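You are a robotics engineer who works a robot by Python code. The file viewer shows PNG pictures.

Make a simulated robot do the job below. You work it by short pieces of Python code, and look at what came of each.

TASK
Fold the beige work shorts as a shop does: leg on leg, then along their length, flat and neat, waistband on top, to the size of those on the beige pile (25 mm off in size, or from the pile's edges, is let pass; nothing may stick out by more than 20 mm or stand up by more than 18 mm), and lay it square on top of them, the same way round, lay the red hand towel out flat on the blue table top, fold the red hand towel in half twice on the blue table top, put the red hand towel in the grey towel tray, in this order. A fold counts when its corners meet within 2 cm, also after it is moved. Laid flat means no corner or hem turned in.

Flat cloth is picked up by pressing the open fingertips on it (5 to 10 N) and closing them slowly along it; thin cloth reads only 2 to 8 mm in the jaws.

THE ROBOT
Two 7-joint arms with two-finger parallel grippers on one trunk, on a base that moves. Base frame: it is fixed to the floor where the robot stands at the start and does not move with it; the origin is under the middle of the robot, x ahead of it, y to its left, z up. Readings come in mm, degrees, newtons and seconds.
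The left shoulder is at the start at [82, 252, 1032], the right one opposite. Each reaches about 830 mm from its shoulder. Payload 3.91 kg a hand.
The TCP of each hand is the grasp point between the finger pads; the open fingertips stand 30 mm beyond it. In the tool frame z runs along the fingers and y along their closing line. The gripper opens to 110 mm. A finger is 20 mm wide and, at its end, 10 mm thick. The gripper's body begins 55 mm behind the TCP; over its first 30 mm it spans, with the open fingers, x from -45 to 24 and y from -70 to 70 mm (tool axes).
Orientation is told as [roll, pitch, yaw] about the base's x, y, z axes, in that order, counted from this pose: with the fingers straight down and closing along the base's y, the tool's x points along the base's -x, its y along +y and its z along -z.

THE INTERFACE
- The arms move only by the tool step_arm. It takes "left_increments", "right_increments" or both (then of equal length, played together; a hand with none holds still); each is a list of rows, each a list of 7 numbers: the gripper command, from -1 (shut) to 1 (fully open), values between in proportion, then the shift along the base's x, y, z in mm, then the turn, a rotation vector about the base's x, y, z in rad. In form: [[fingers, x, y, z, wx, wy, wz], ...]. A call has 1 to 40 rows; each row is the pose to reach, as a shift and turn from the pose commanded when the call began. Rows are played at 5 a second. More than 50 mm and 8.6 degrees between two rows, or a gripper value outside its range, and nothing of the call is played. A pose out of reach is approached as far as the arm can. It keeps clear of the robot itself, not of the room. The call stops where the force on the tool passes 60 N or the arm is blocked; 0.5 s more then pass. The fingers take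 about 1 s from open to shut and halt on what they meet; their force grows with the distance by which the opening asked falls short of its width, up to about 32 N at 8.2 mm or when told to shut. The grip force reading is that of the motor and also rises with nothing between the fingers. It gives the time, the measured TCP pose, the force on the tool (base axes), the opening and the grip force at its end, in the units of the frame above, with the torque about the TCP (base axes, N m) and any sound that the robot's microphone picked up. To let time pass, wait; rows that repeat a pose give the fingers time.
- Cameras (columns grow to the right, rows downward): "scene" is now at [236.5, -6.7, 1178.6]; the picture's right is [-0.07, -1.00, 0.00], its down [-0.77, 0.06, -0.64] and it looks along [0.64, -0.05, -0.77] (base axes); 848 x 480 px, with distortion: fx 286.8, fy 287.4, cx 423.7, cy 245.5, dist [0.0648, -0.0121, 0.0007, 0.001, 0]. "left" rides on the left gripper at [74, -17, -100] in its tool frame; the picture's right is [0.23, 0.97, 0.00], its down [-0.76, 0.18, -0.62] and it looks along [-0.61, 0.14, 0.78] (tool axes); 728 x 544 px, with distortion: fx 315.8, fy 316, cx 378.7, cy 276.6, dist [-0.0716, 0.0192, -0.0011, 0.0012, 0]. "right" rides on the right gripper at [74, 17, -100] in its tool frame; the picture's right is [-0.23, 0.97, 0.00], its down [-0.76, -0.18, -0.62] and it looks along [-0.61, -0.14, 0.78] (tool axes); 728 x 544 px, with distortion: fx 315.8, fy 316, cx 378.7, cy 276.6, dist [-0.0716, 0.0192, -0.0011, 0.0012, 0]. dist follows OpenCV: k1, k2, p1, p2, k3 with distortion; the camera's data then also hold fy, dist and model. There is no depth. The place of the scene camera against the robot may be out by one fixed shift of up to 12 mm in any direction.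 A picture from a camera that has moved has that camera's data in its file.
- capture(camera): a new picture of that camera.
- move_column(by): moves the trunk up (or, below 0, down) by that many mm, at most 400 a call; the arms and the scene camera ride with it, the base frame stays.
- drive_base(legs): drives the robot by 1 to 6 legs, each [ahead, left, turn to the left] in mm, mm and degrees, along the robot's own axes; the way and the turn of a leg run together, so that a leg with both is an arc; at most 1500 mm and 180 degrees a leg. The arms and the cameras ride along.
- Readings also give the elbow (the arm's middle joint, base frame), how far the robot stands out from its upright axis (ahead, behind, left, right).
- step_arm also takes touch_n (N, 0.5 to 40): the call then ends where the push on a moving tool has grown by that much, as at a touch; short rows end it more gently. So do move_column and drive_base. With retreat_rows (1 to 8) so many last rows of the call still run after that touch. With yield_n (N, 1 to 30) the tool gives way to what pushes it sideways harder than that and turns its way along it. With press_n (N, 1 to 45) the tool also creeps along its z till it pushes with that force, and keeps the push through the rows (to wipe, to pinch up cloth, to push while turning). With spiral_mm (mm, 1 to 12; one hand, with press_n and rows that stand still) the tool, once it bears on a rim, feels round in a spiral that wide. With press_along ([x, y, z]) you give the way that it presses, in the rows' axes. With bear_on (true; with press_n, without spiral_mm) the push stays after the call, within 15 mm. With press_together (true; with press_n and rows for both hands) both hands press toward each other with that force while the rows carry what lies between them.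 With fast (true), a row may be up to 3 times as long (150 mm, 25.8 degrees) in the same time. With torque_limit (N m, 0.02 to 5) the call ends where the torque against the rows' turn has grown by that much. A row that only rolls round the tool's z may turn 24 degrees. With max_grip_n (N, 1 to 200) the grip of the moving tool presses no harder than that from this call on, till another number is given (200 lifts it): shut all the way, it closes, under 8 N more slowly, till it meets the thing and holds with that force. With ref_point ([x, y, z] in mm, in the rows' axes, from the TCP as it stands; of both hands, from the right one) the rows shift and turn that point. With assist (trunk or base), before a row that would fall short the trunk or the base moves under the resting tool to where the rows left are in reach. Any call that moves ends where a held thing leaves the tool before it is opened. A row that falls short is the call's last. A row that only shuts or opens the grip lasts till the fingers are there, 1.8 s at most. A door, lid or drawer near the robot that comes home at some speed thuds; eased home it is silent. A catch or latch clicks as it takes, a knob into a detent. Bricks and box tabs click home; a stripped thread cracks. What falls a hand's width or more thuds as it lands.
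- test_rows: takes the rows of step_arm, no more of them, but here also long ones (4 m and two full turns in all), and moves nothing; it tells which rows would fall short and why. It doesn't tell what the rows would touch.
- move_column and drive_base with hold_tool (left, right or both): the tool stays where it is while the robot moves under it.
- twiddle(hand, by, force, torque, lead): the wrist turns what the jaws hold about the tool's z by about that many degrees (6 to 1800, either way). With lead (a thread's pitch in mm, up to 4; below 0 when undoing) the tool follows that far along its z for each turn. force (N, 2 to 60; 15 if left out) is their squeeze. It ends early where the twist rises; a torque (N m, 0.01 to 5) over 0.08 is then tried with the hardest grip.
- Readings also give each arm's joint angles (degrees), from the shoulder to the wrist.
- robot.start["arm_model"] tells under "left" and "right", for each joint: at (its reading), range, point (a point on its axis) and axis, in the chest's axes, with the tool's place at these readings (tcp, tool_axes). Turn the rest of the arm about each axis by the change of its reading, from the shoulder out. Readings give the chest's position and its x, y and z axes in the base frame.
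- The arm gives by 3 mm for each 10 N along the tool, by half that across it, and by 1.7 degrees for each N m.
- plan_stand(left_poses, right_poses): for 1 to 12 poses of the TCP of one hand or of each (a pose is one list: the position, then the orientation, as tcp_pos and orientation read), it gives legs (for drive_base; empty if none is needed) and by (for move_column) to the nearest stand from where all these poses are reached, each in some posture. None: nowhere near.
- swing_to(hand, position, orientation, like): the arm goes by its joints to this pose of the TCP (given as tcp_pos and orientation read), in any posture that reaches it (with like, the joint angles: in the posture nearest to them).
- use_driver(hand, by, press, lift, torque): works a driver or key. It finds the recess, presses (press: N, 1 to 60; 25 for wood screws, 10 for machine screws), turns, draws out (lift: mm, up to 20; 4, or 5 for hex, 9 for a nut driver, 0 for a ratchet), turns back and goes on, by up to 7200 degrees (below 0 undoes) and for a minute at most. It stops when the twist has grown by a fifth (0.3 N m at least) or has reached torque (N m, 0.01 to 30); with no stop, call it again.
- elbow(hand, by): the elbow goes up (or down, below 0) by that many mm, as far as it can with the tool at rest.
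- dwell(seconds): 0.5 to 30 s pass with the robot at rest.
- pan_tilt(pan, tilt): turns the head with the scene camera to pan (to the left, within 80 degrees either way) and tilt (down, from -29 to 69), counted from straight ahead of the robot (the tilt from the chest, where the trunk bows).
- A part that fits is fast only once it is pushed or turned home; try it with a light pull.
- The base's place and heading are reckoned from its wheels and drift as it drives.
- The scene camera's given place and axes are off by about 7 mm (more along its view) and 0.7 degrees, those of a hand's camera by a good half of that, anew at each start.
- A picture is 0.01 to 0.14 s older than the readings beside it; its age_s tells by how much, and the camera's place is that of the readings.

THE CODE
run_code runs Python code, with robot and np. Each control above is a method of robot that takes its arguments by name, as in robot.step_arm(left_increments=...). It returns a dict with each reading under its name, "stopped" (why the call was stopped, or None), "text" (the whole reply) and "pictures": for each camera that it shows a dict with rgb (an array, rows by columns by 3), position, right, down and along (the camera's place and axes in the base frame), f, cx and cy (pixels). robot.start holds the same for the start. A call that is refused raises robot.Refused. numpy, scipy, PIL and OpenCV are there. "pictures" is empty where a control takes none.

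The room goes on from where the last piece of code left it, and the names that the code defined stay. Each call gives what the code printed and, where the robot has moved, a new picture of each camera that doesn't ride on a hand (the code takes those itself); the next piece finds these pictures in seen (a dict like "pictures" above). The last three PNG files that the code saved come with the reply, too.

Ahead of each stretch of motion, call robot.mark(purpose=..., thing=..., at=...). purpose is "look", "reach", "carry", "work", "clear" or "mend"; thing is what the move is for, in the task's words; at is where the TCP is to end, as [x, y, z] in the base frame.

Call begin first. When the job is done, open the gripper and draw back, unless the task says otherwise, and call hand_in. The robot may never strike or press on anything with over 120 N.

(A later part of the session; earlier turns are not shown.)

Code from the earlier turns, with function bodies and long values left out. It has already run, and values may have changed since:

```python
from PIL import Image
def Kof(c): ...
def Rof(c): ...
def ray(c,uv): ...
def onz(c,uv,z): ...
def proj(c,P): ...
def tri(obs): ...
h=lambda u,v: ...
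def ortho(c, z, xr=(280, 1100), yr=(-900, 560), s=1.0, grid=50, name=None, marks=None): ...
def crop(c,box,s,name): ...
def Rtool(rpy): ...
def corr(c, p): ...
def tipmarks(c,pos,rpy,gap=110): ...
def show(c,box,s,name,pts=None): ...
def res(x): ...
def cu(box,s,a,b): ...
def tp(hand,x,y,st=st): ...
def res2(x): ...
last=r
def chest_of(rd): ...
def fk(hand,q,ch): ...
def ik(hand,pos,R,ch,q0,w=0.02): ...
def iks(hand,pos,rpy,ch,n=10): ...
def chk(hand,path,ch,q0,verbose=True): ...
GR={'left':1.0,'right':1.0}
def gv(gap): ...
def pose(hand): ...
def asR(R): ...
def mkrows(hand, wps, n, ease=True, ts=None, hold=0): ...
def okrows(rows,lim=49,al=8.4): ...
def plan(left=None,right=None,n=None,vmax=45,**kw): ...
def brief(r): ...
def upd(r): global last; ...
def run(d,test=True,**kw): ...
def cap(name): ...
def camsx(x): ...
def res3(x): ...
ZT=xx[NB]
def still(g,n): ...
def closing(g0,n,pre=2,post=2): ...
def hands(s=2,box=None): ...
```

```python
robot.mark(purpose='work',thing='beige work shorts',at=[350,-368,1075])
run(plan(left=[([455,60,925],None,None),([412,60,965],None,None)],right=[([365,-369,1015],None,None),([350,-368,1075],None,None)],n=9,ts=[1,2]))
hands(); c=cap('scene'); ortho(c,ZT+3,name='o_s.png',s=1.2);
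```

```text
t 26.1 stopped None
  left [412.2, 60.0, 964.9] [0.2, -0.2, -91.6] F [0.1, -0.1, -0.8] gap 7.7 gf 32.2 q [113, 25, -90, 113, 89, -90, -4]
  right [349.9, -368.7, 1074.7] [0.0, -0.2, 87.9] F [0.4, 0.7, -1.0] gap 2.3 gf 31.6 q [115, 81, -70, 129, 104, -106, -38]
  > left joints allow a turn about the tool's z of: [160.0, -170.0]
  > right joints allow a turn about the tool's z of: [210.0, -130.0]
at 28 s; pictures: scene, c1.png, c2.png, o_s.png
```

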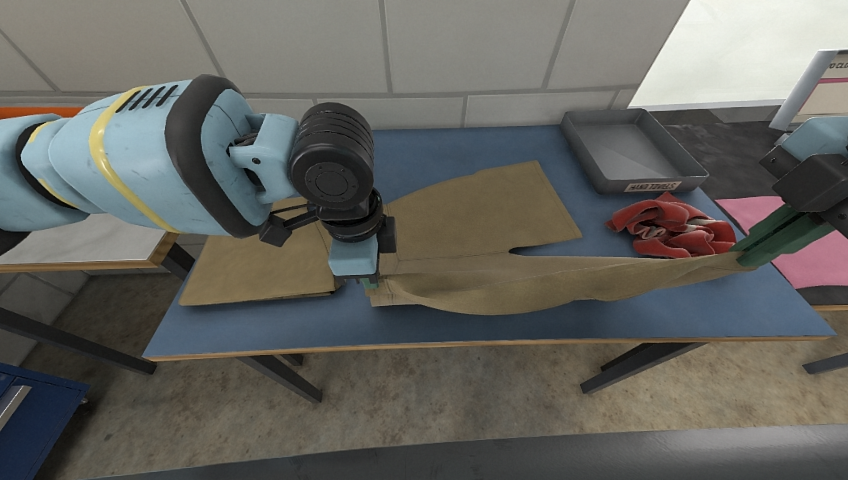

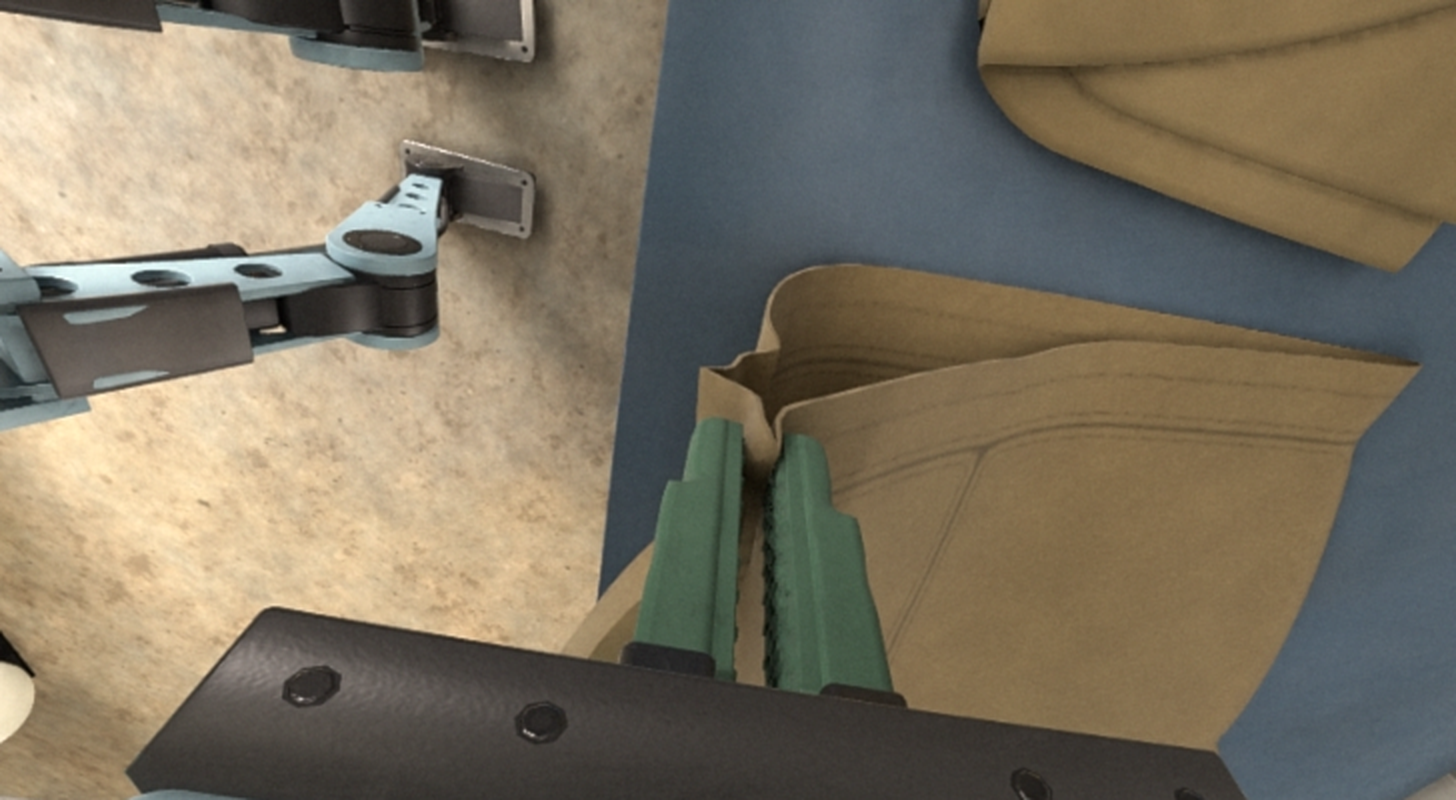

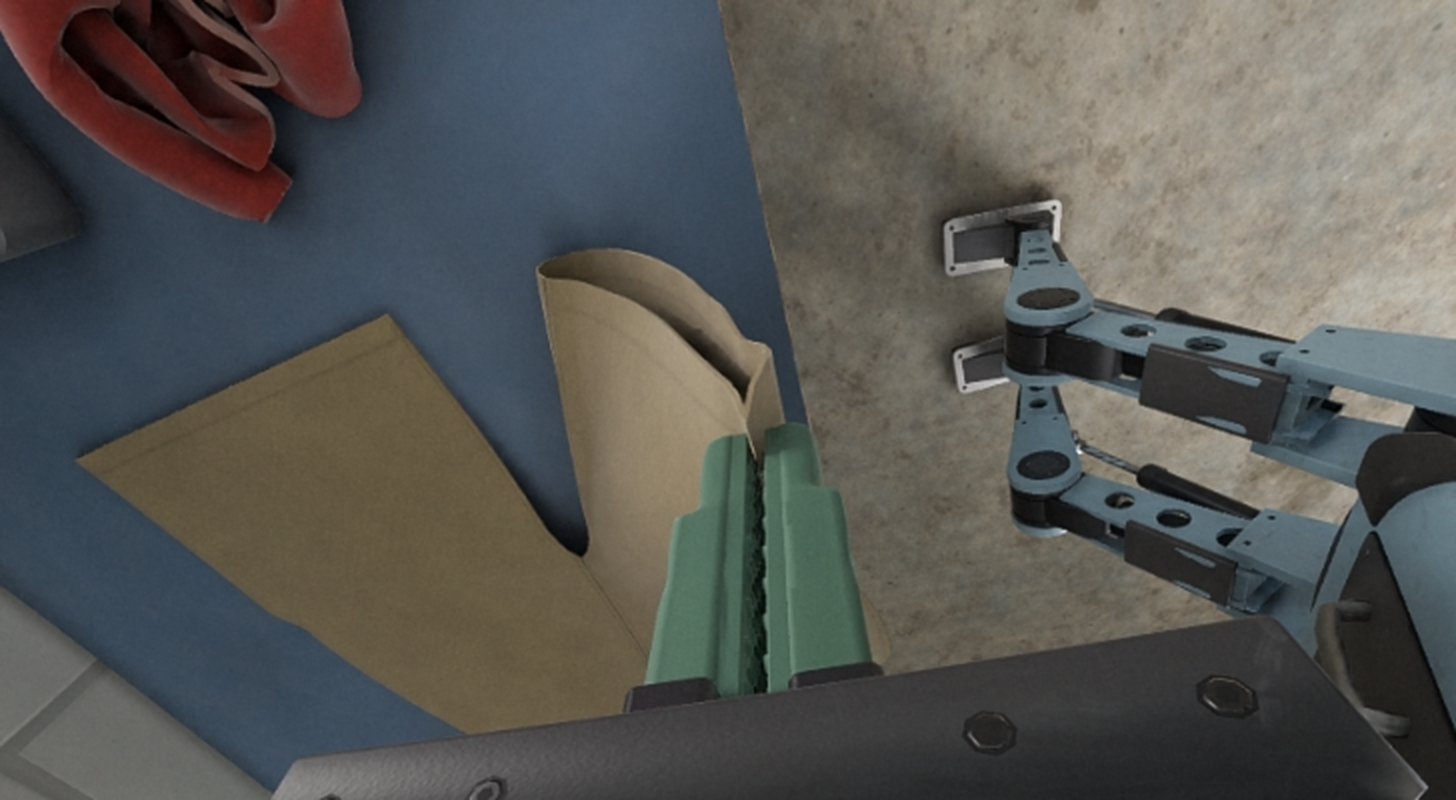

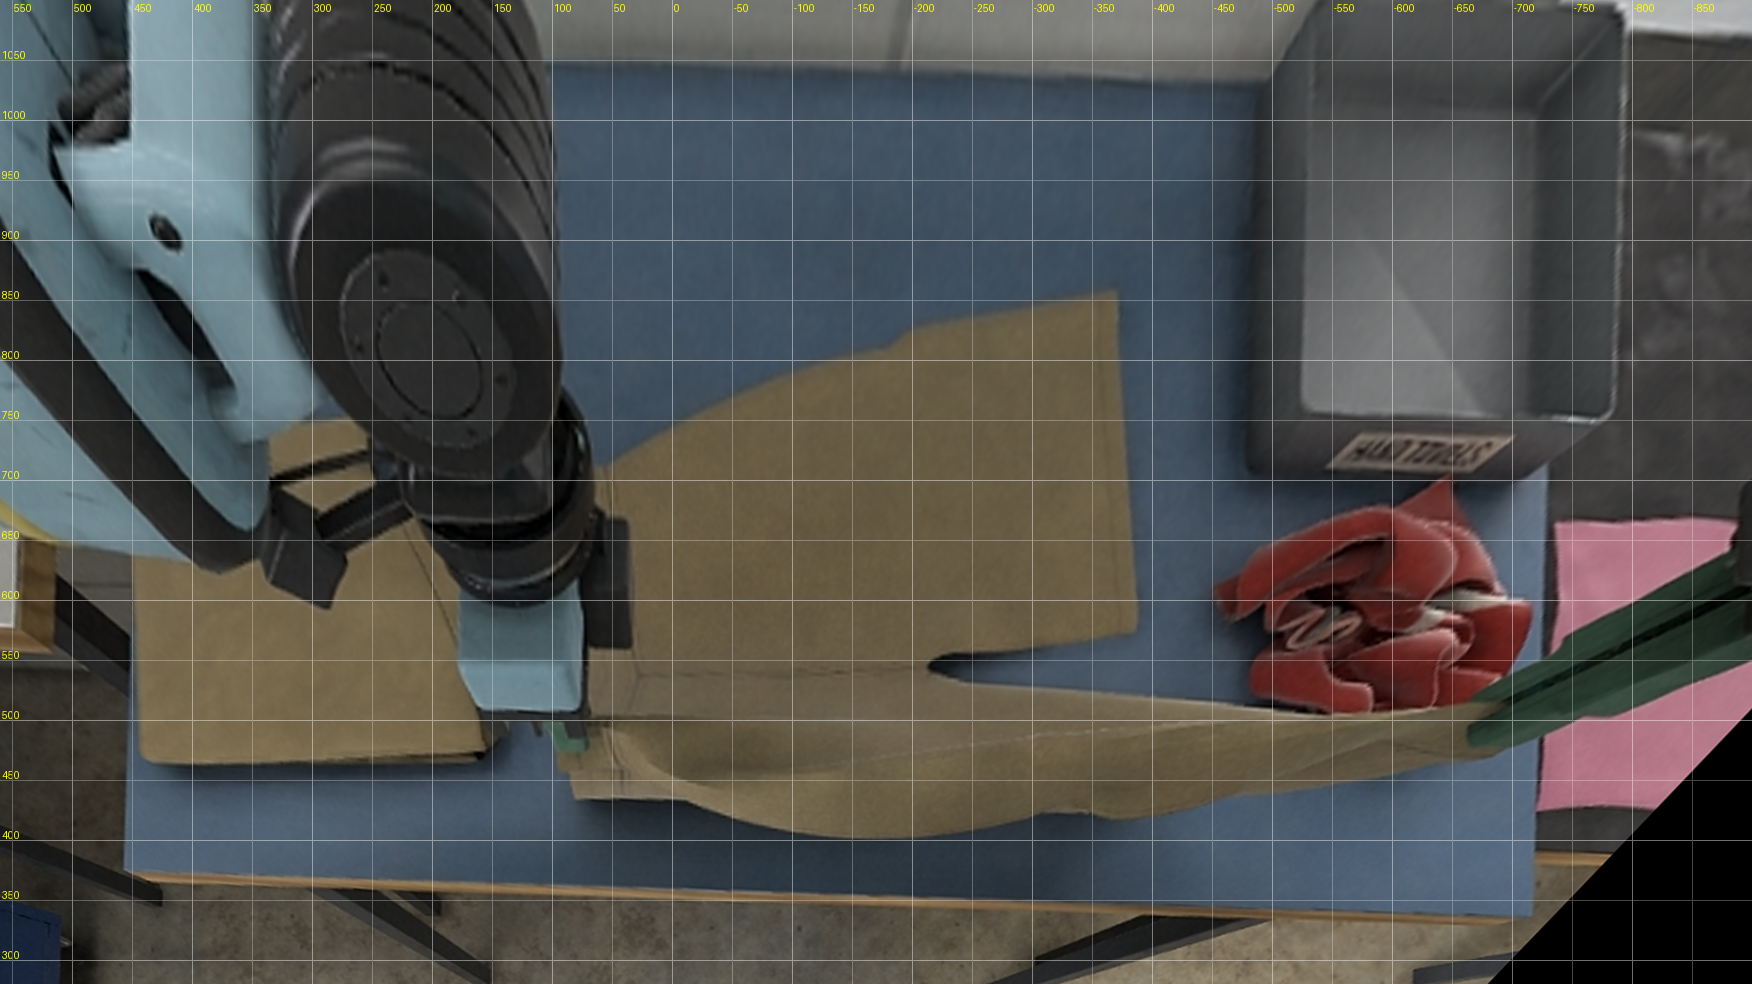

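```python
cL,cR,cS=cap('left'),cap('right'),cap('scene')
w=onz(cL,h(1419,365),ZT+7); ho=onz(cR,h(77,460),ZT+3); hi=onz(cR,h(388,315),ZT+3)
print('waist far',w,'hem outer',ho,'hem inner',hi,'crotch',onz(cR,h(583,556),ZT+10))
def rigid(A,B):
    A=np.array(A)[:,:2];B=np.array(B)[:,:2];a=A.mean(0);b=B.mean(0);H=(A-a).T@(B-b);th=np.arctan2(H[0,1]-H[1,0],H[0,0]+H[1,1])
    M=np.array([[np.cos(th),-np.sin(th)],[np.sin(th),np.cos(th)]]); return (lambda p:M@(np.array(p)[:2]-a)+b),np.degrees(th)
T,th=rigid([(903,69),(1013,-414),(725,-400)],[w,(857,-370),(575,-387)] and [w[:2],(857,-370),(575,-387)]); print(th,[T(p) for p in[(903,69),(1013,-414),(725,-400)]])
c1=np.array([703.4,16]);c2=np.array([689.5,-400]);u=(c2-c1)/np.linalg.norm(c2-c1)
mir=lambda p:2*(c1+u*((np.array(p)-c1)@u))-np.array(p)
print('centre',T(c1),T(c2),'hem target',T(mir((433,-372))),'waist target',T(mir((566,62))))
Image.fromarray(cS['rgb']).crop((300,130,800,340)).resize((1500,630),Image.LANCZOS).save('c1.png')
```

```text
waist far [700.6  95.6 807.9] hem outer [ 850.1 -366.1  803.9] hem inner [ 570.9 -388.2  803.9] crotch [ 532.3 -195.8  810.9]
6.011725395280388 [array([700.2,  97.5]), array([ 860.1, -371.3]), array([ 572.3, -387.6])]
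centre [507.2  23.9] [ 537.  -391.3] hem target [ 792.2 -353.5] waist target [642.8  75.1]
at 28 s; pictures: c1.png
```

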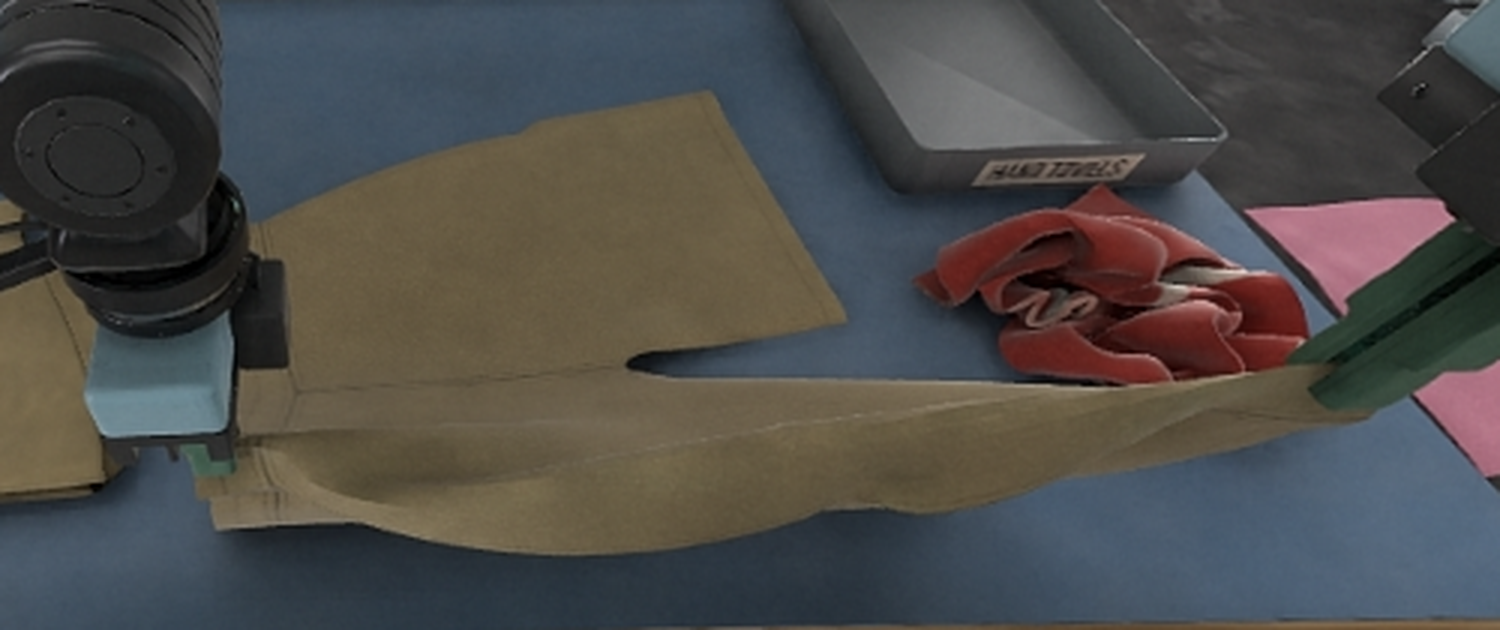

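```python
robot.mark(purpose='work',thing='beige work shorts',at=[560,-360,1060])
run(plan(left=[([525,68,948],[0,0,-88],None)],right=[([565,-361,1060],[0,0,92],None)],n=9))
upd(robot.drive_base(legs=[[215,-80,0]],hold_tool='both'))
for k in ('robot x, y, heading','chest position','stands out'): print(k,last[k])
hands(); c=cap('scene'); ortho(c,ZT+3,name='o_s.png',s=1.2);
```

```text
t 30.0 stopped None
  left [524.1, 67.6, 947.4] [0.1, 0.0, -88.5] F [-0.3, -0.1, -0.3] gap 7.7 gf 32.0 q [112, 20, -91, 88, 88, -88, -21]
  right [564.8, -360.7, 1059.9] [-0.1, 0.1, 92.2] F [-0.1, 0.1, -0.8] gap 2.3 gf 31.2 q [117, 50, -79, 81, 89, -103, -61]
  > left joints allow a turn about the tool's z of: [150.0, -190.0]
  > right joints allow a turn about the tool's z of: [230.0, -110.0]
t 35.4 stopped None
  left [531.2, 65.8, 947.4] [-0.1, 0.3, -88.5] F [0.0, 0.1, -0.3] gap 7.7 gf 32.5 q [112, 42, -93, 140, 85, -88, 9]
  right [571.0, -362.4, 1059.4] [-0.1, 0.0, 92.1] F [0.1, 0.2, -0.7] gap 2.3 gf 31.4 q [118, 67, -75, 134, 104, -102, -24]
robot x, y, heading [218.2, -81.0, 0.2]
chest position [260.3, -81.5, 1170.7]
stands out [410.0, 280.0, 520.0, 620.0]
at 36 s; pictures: scene, c1.png, c2.png, o_s.png
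```

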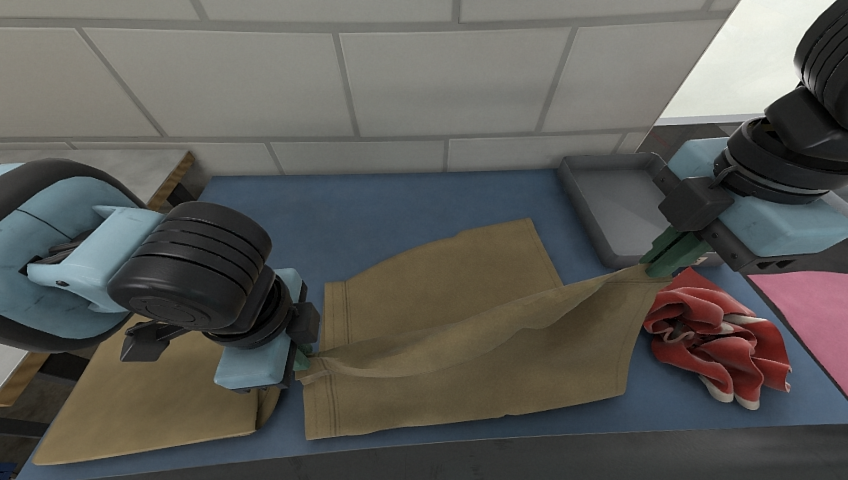

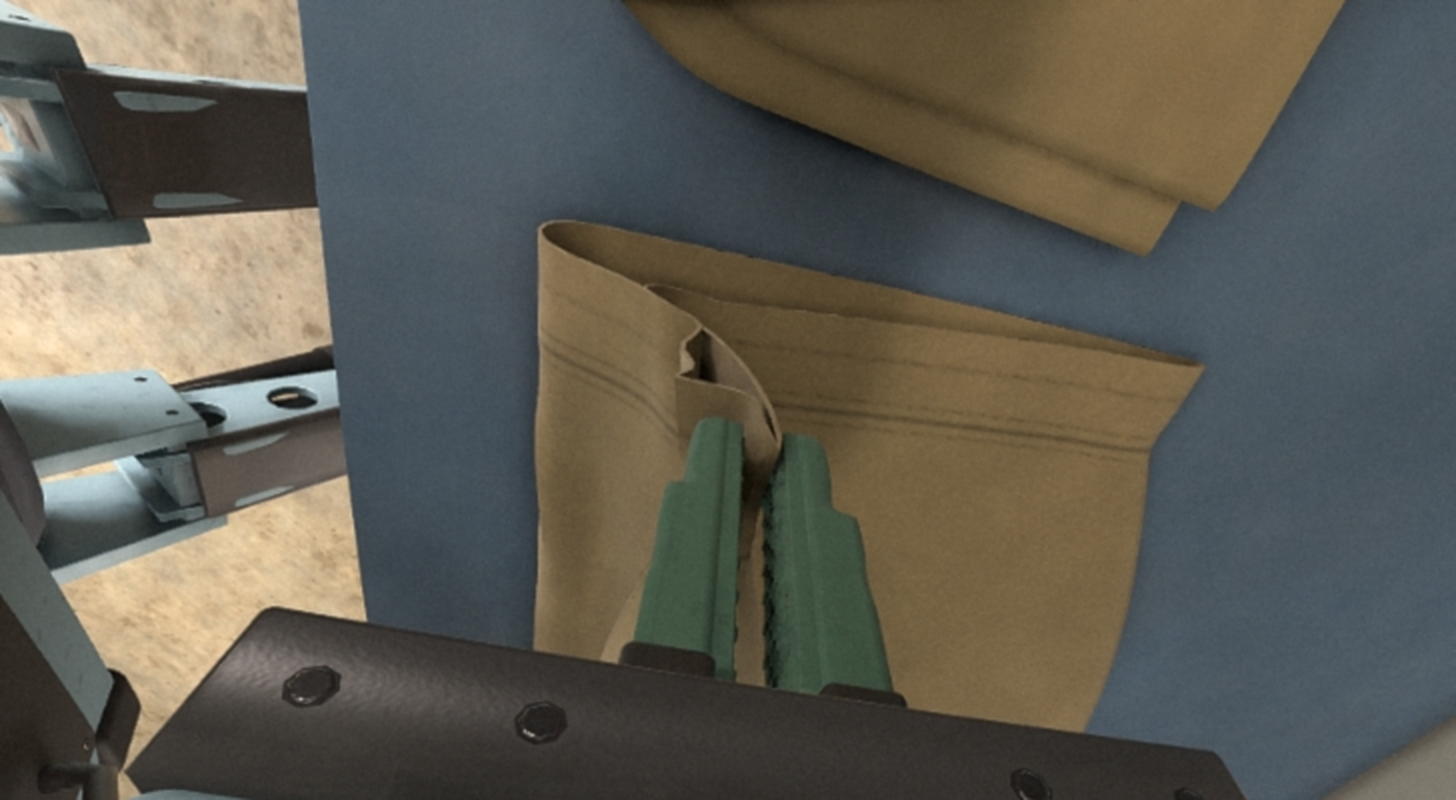

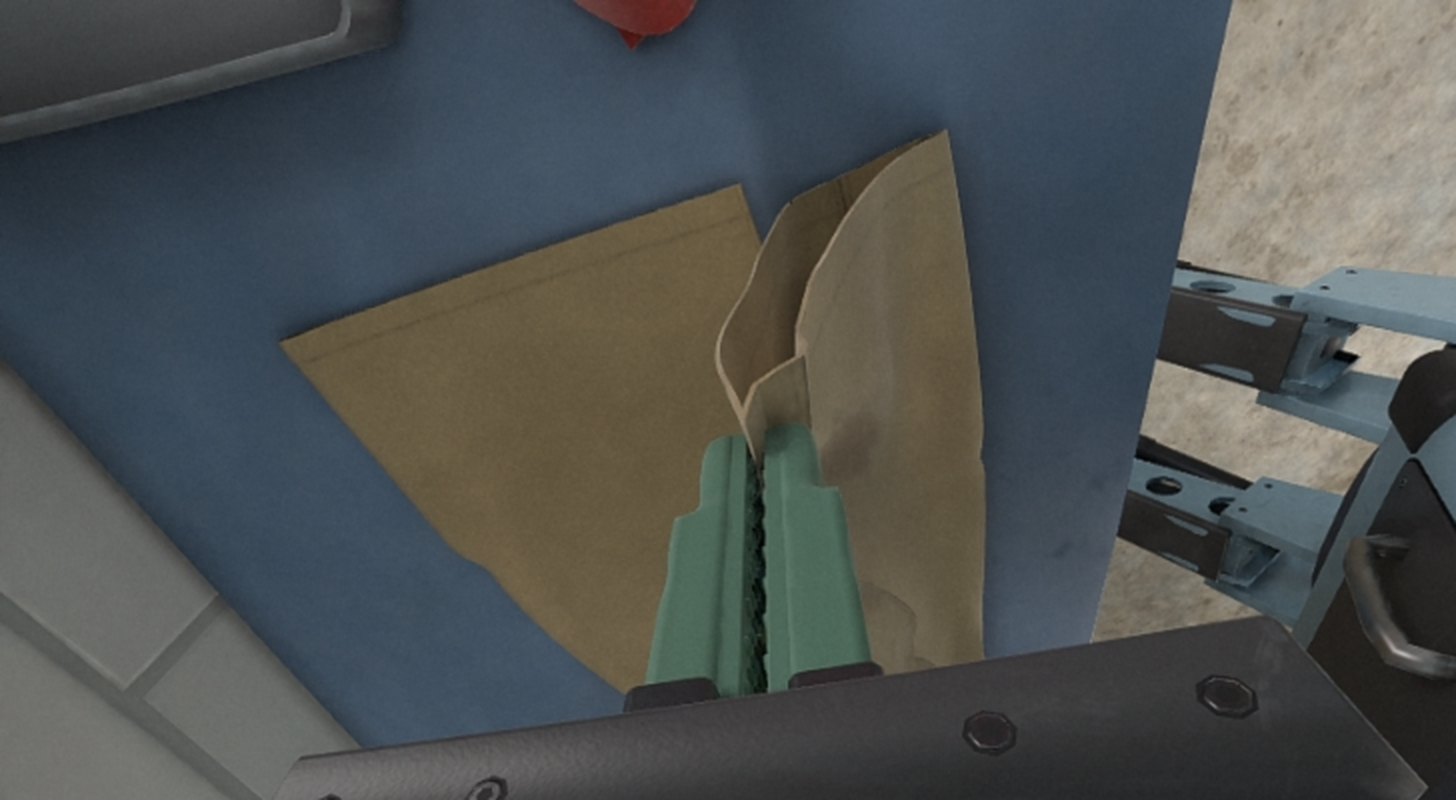

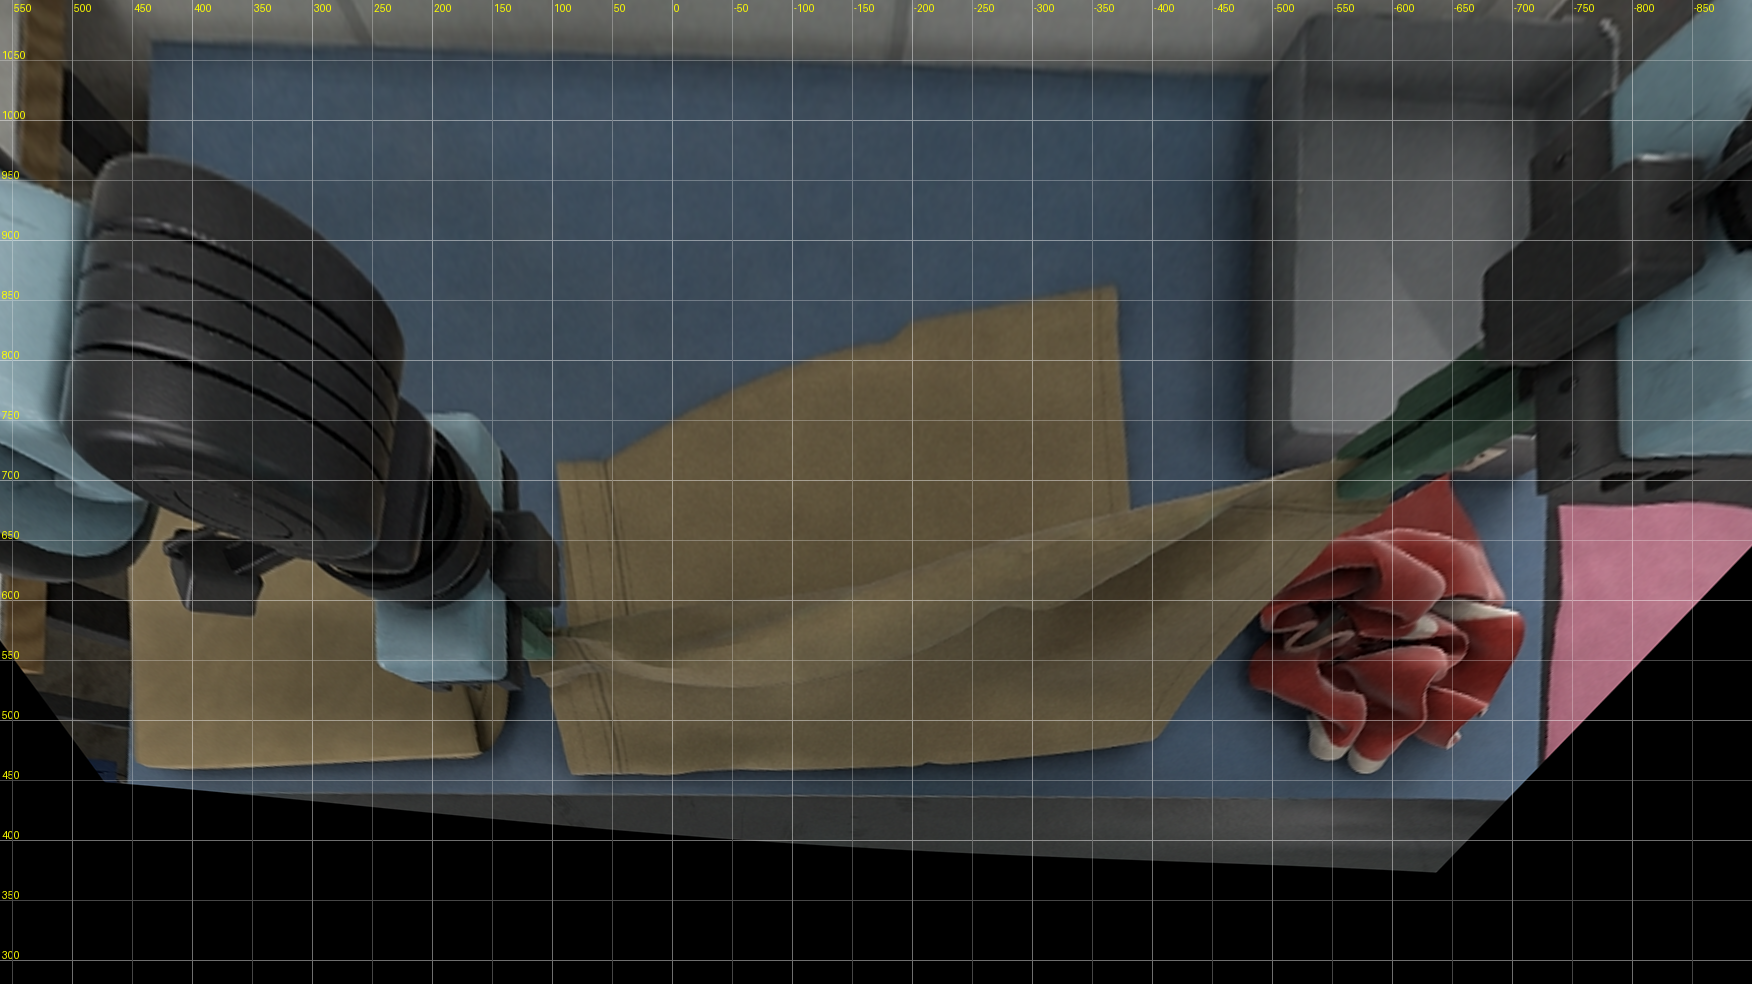

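```python
robot.mark(purpose='work',thing='beige work shorts',at=[800,-352,848])
run(plan(left=[([595,71,918],None,None),([635,74,875],None,None),([652,75,848],[0,0,-86],None)],right=[([695,-357,990],None,None),([770,-354,905],None,None),([800,-352,848],[0,0,94],None)],n=14,ts=[1.3,2.3,3]))
hands(); c=cap('scene'); ortho(c,ZT+5,xr=(400,950),yr=(-500,250),name='o_s.png',s=2);
```

```text
t 39.3 stopped None
  left [652.5, 74.8, 848.2] [-0.1, 0.0, -86.0] F [-0.1, 0.4, 0.2] gap 7.7 gf 32.0 q [103, 39, -98, 112, 76, -79, -11]
  right [800.1, -352.0, 848.3] [0.0, -0.1, 94.1] F [-0.7, 0.4, 0.0] gap 2.3 gf 32.2 q [98, 39, -86, 77, 79, -82, -55]
  > left joints allow a turn about the tool's z of: [160.0, -190.0]
  > right joints allow a turn about the tool's z of: [230.0, -110.0]
at 39 s; pictures: scene, c1.png, c2.png, o_s.png
```

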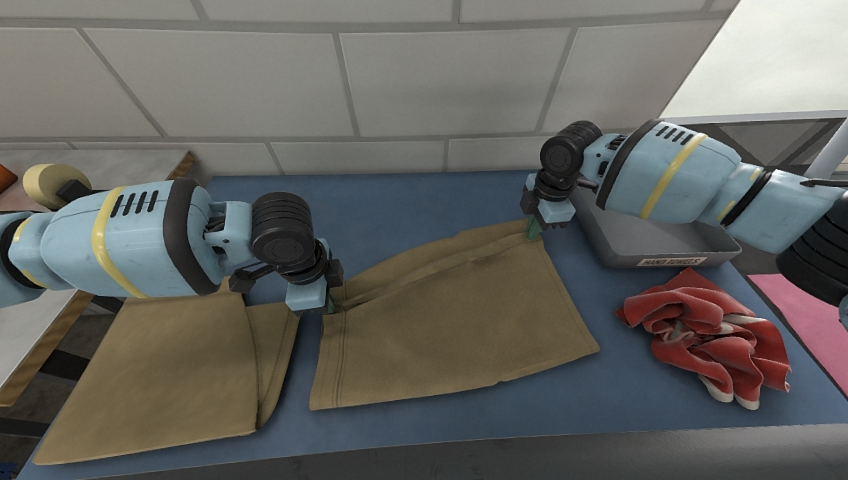

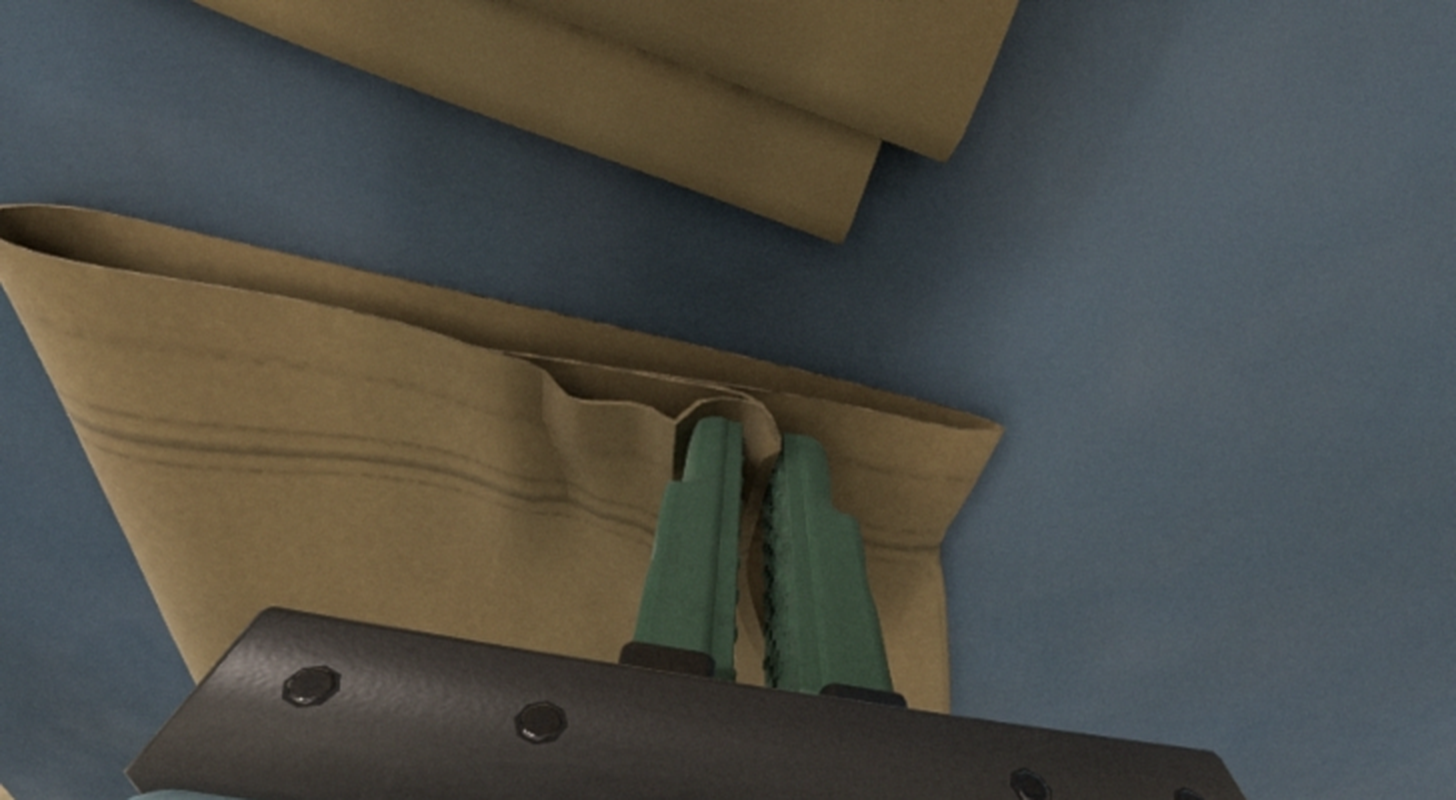

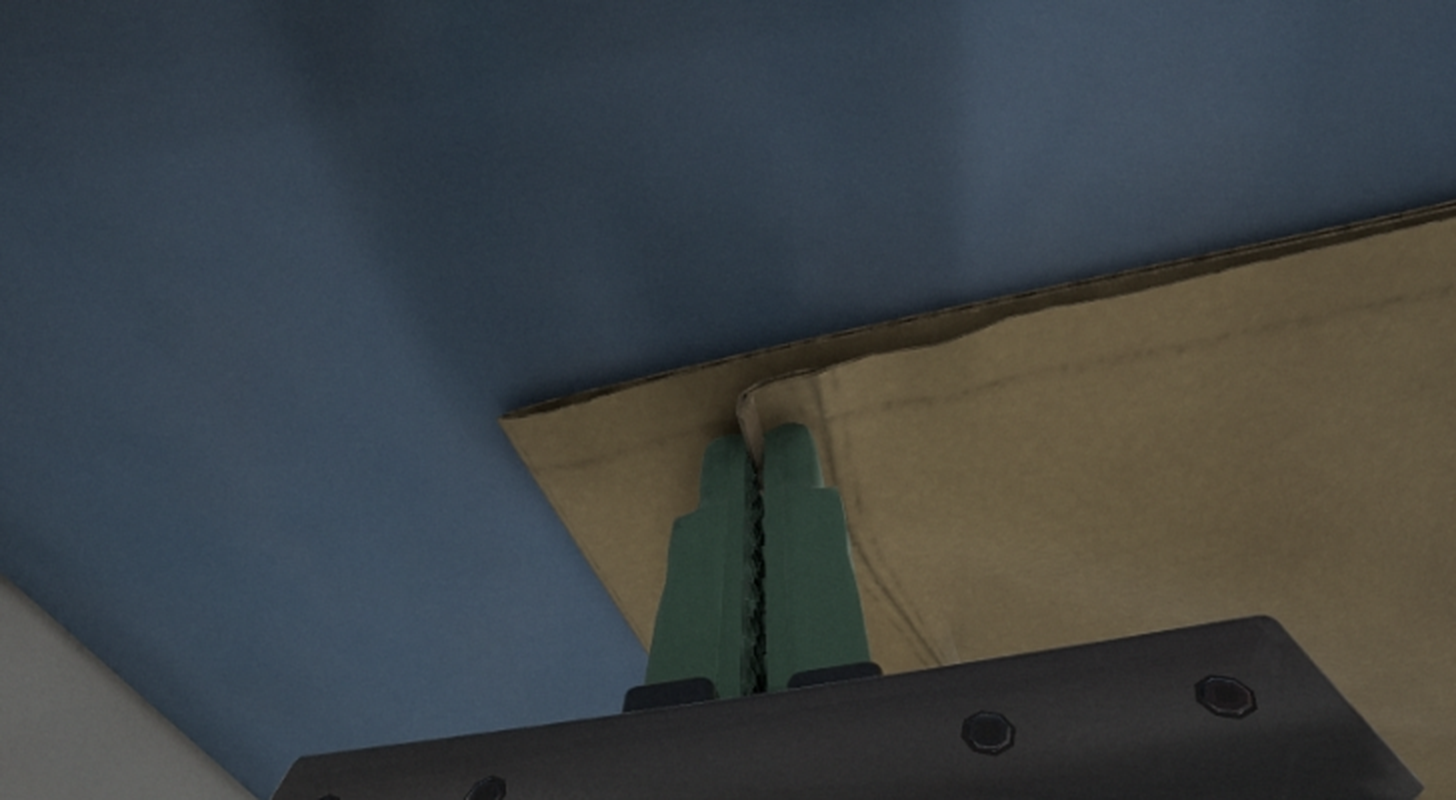

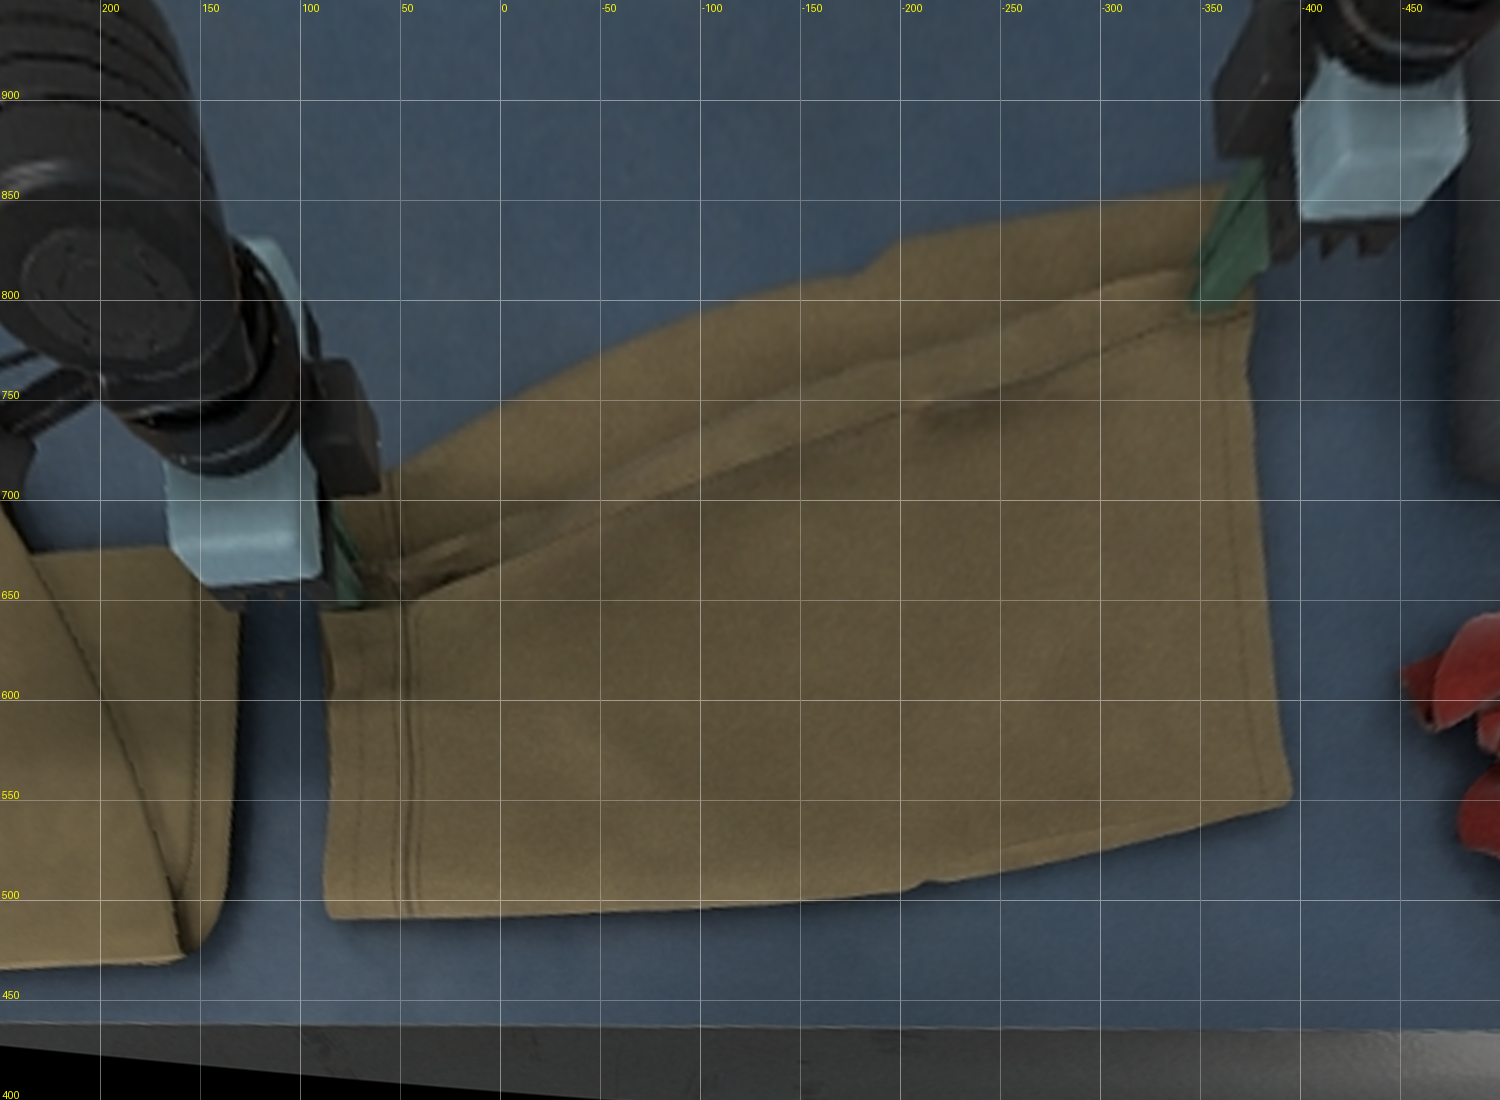

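```python
robot.mark(purpose='clear',thing='beige work shorts',at=[800,-352,885])
run(plan(left=[([664,76,848],None,gv(34)),([658,75,885],None,None)],right=[([814,-351,846],None,gv(34)),([805,-352,885],None,None)],n=8,ts=[1,2]))
hands(); c=cap('scene'); ortho(c,ZT+8,xr=(400,950),yr=(-500,250),name='o_s.png',s=2);
```

```text
t 41.5 stopped None
  left [656.9, 75.7, 884.8] [-0.2, 0.0, -86.0] F [-0.3, 0.5, 0.0] gap 33.8 gf 0.0 q [106, 40, -96, 114, 80, -82, -11]
  right [804.6, -352.0, 884.2] [0.0, -0.1, 94.1] F [0.2, -0.2, -0.2] gap 33.7 gf 0.1 q [102, 39, -86, 78, 82, -85, -55]
  > left joints allow a turn about the tool's z of: [160.0, -180.0]
  > right joints allow a turn about the tool's z of: [230.0, -110.0]
at 41 s; pictures: scene, c1.png, c2.png, o_s.png
```

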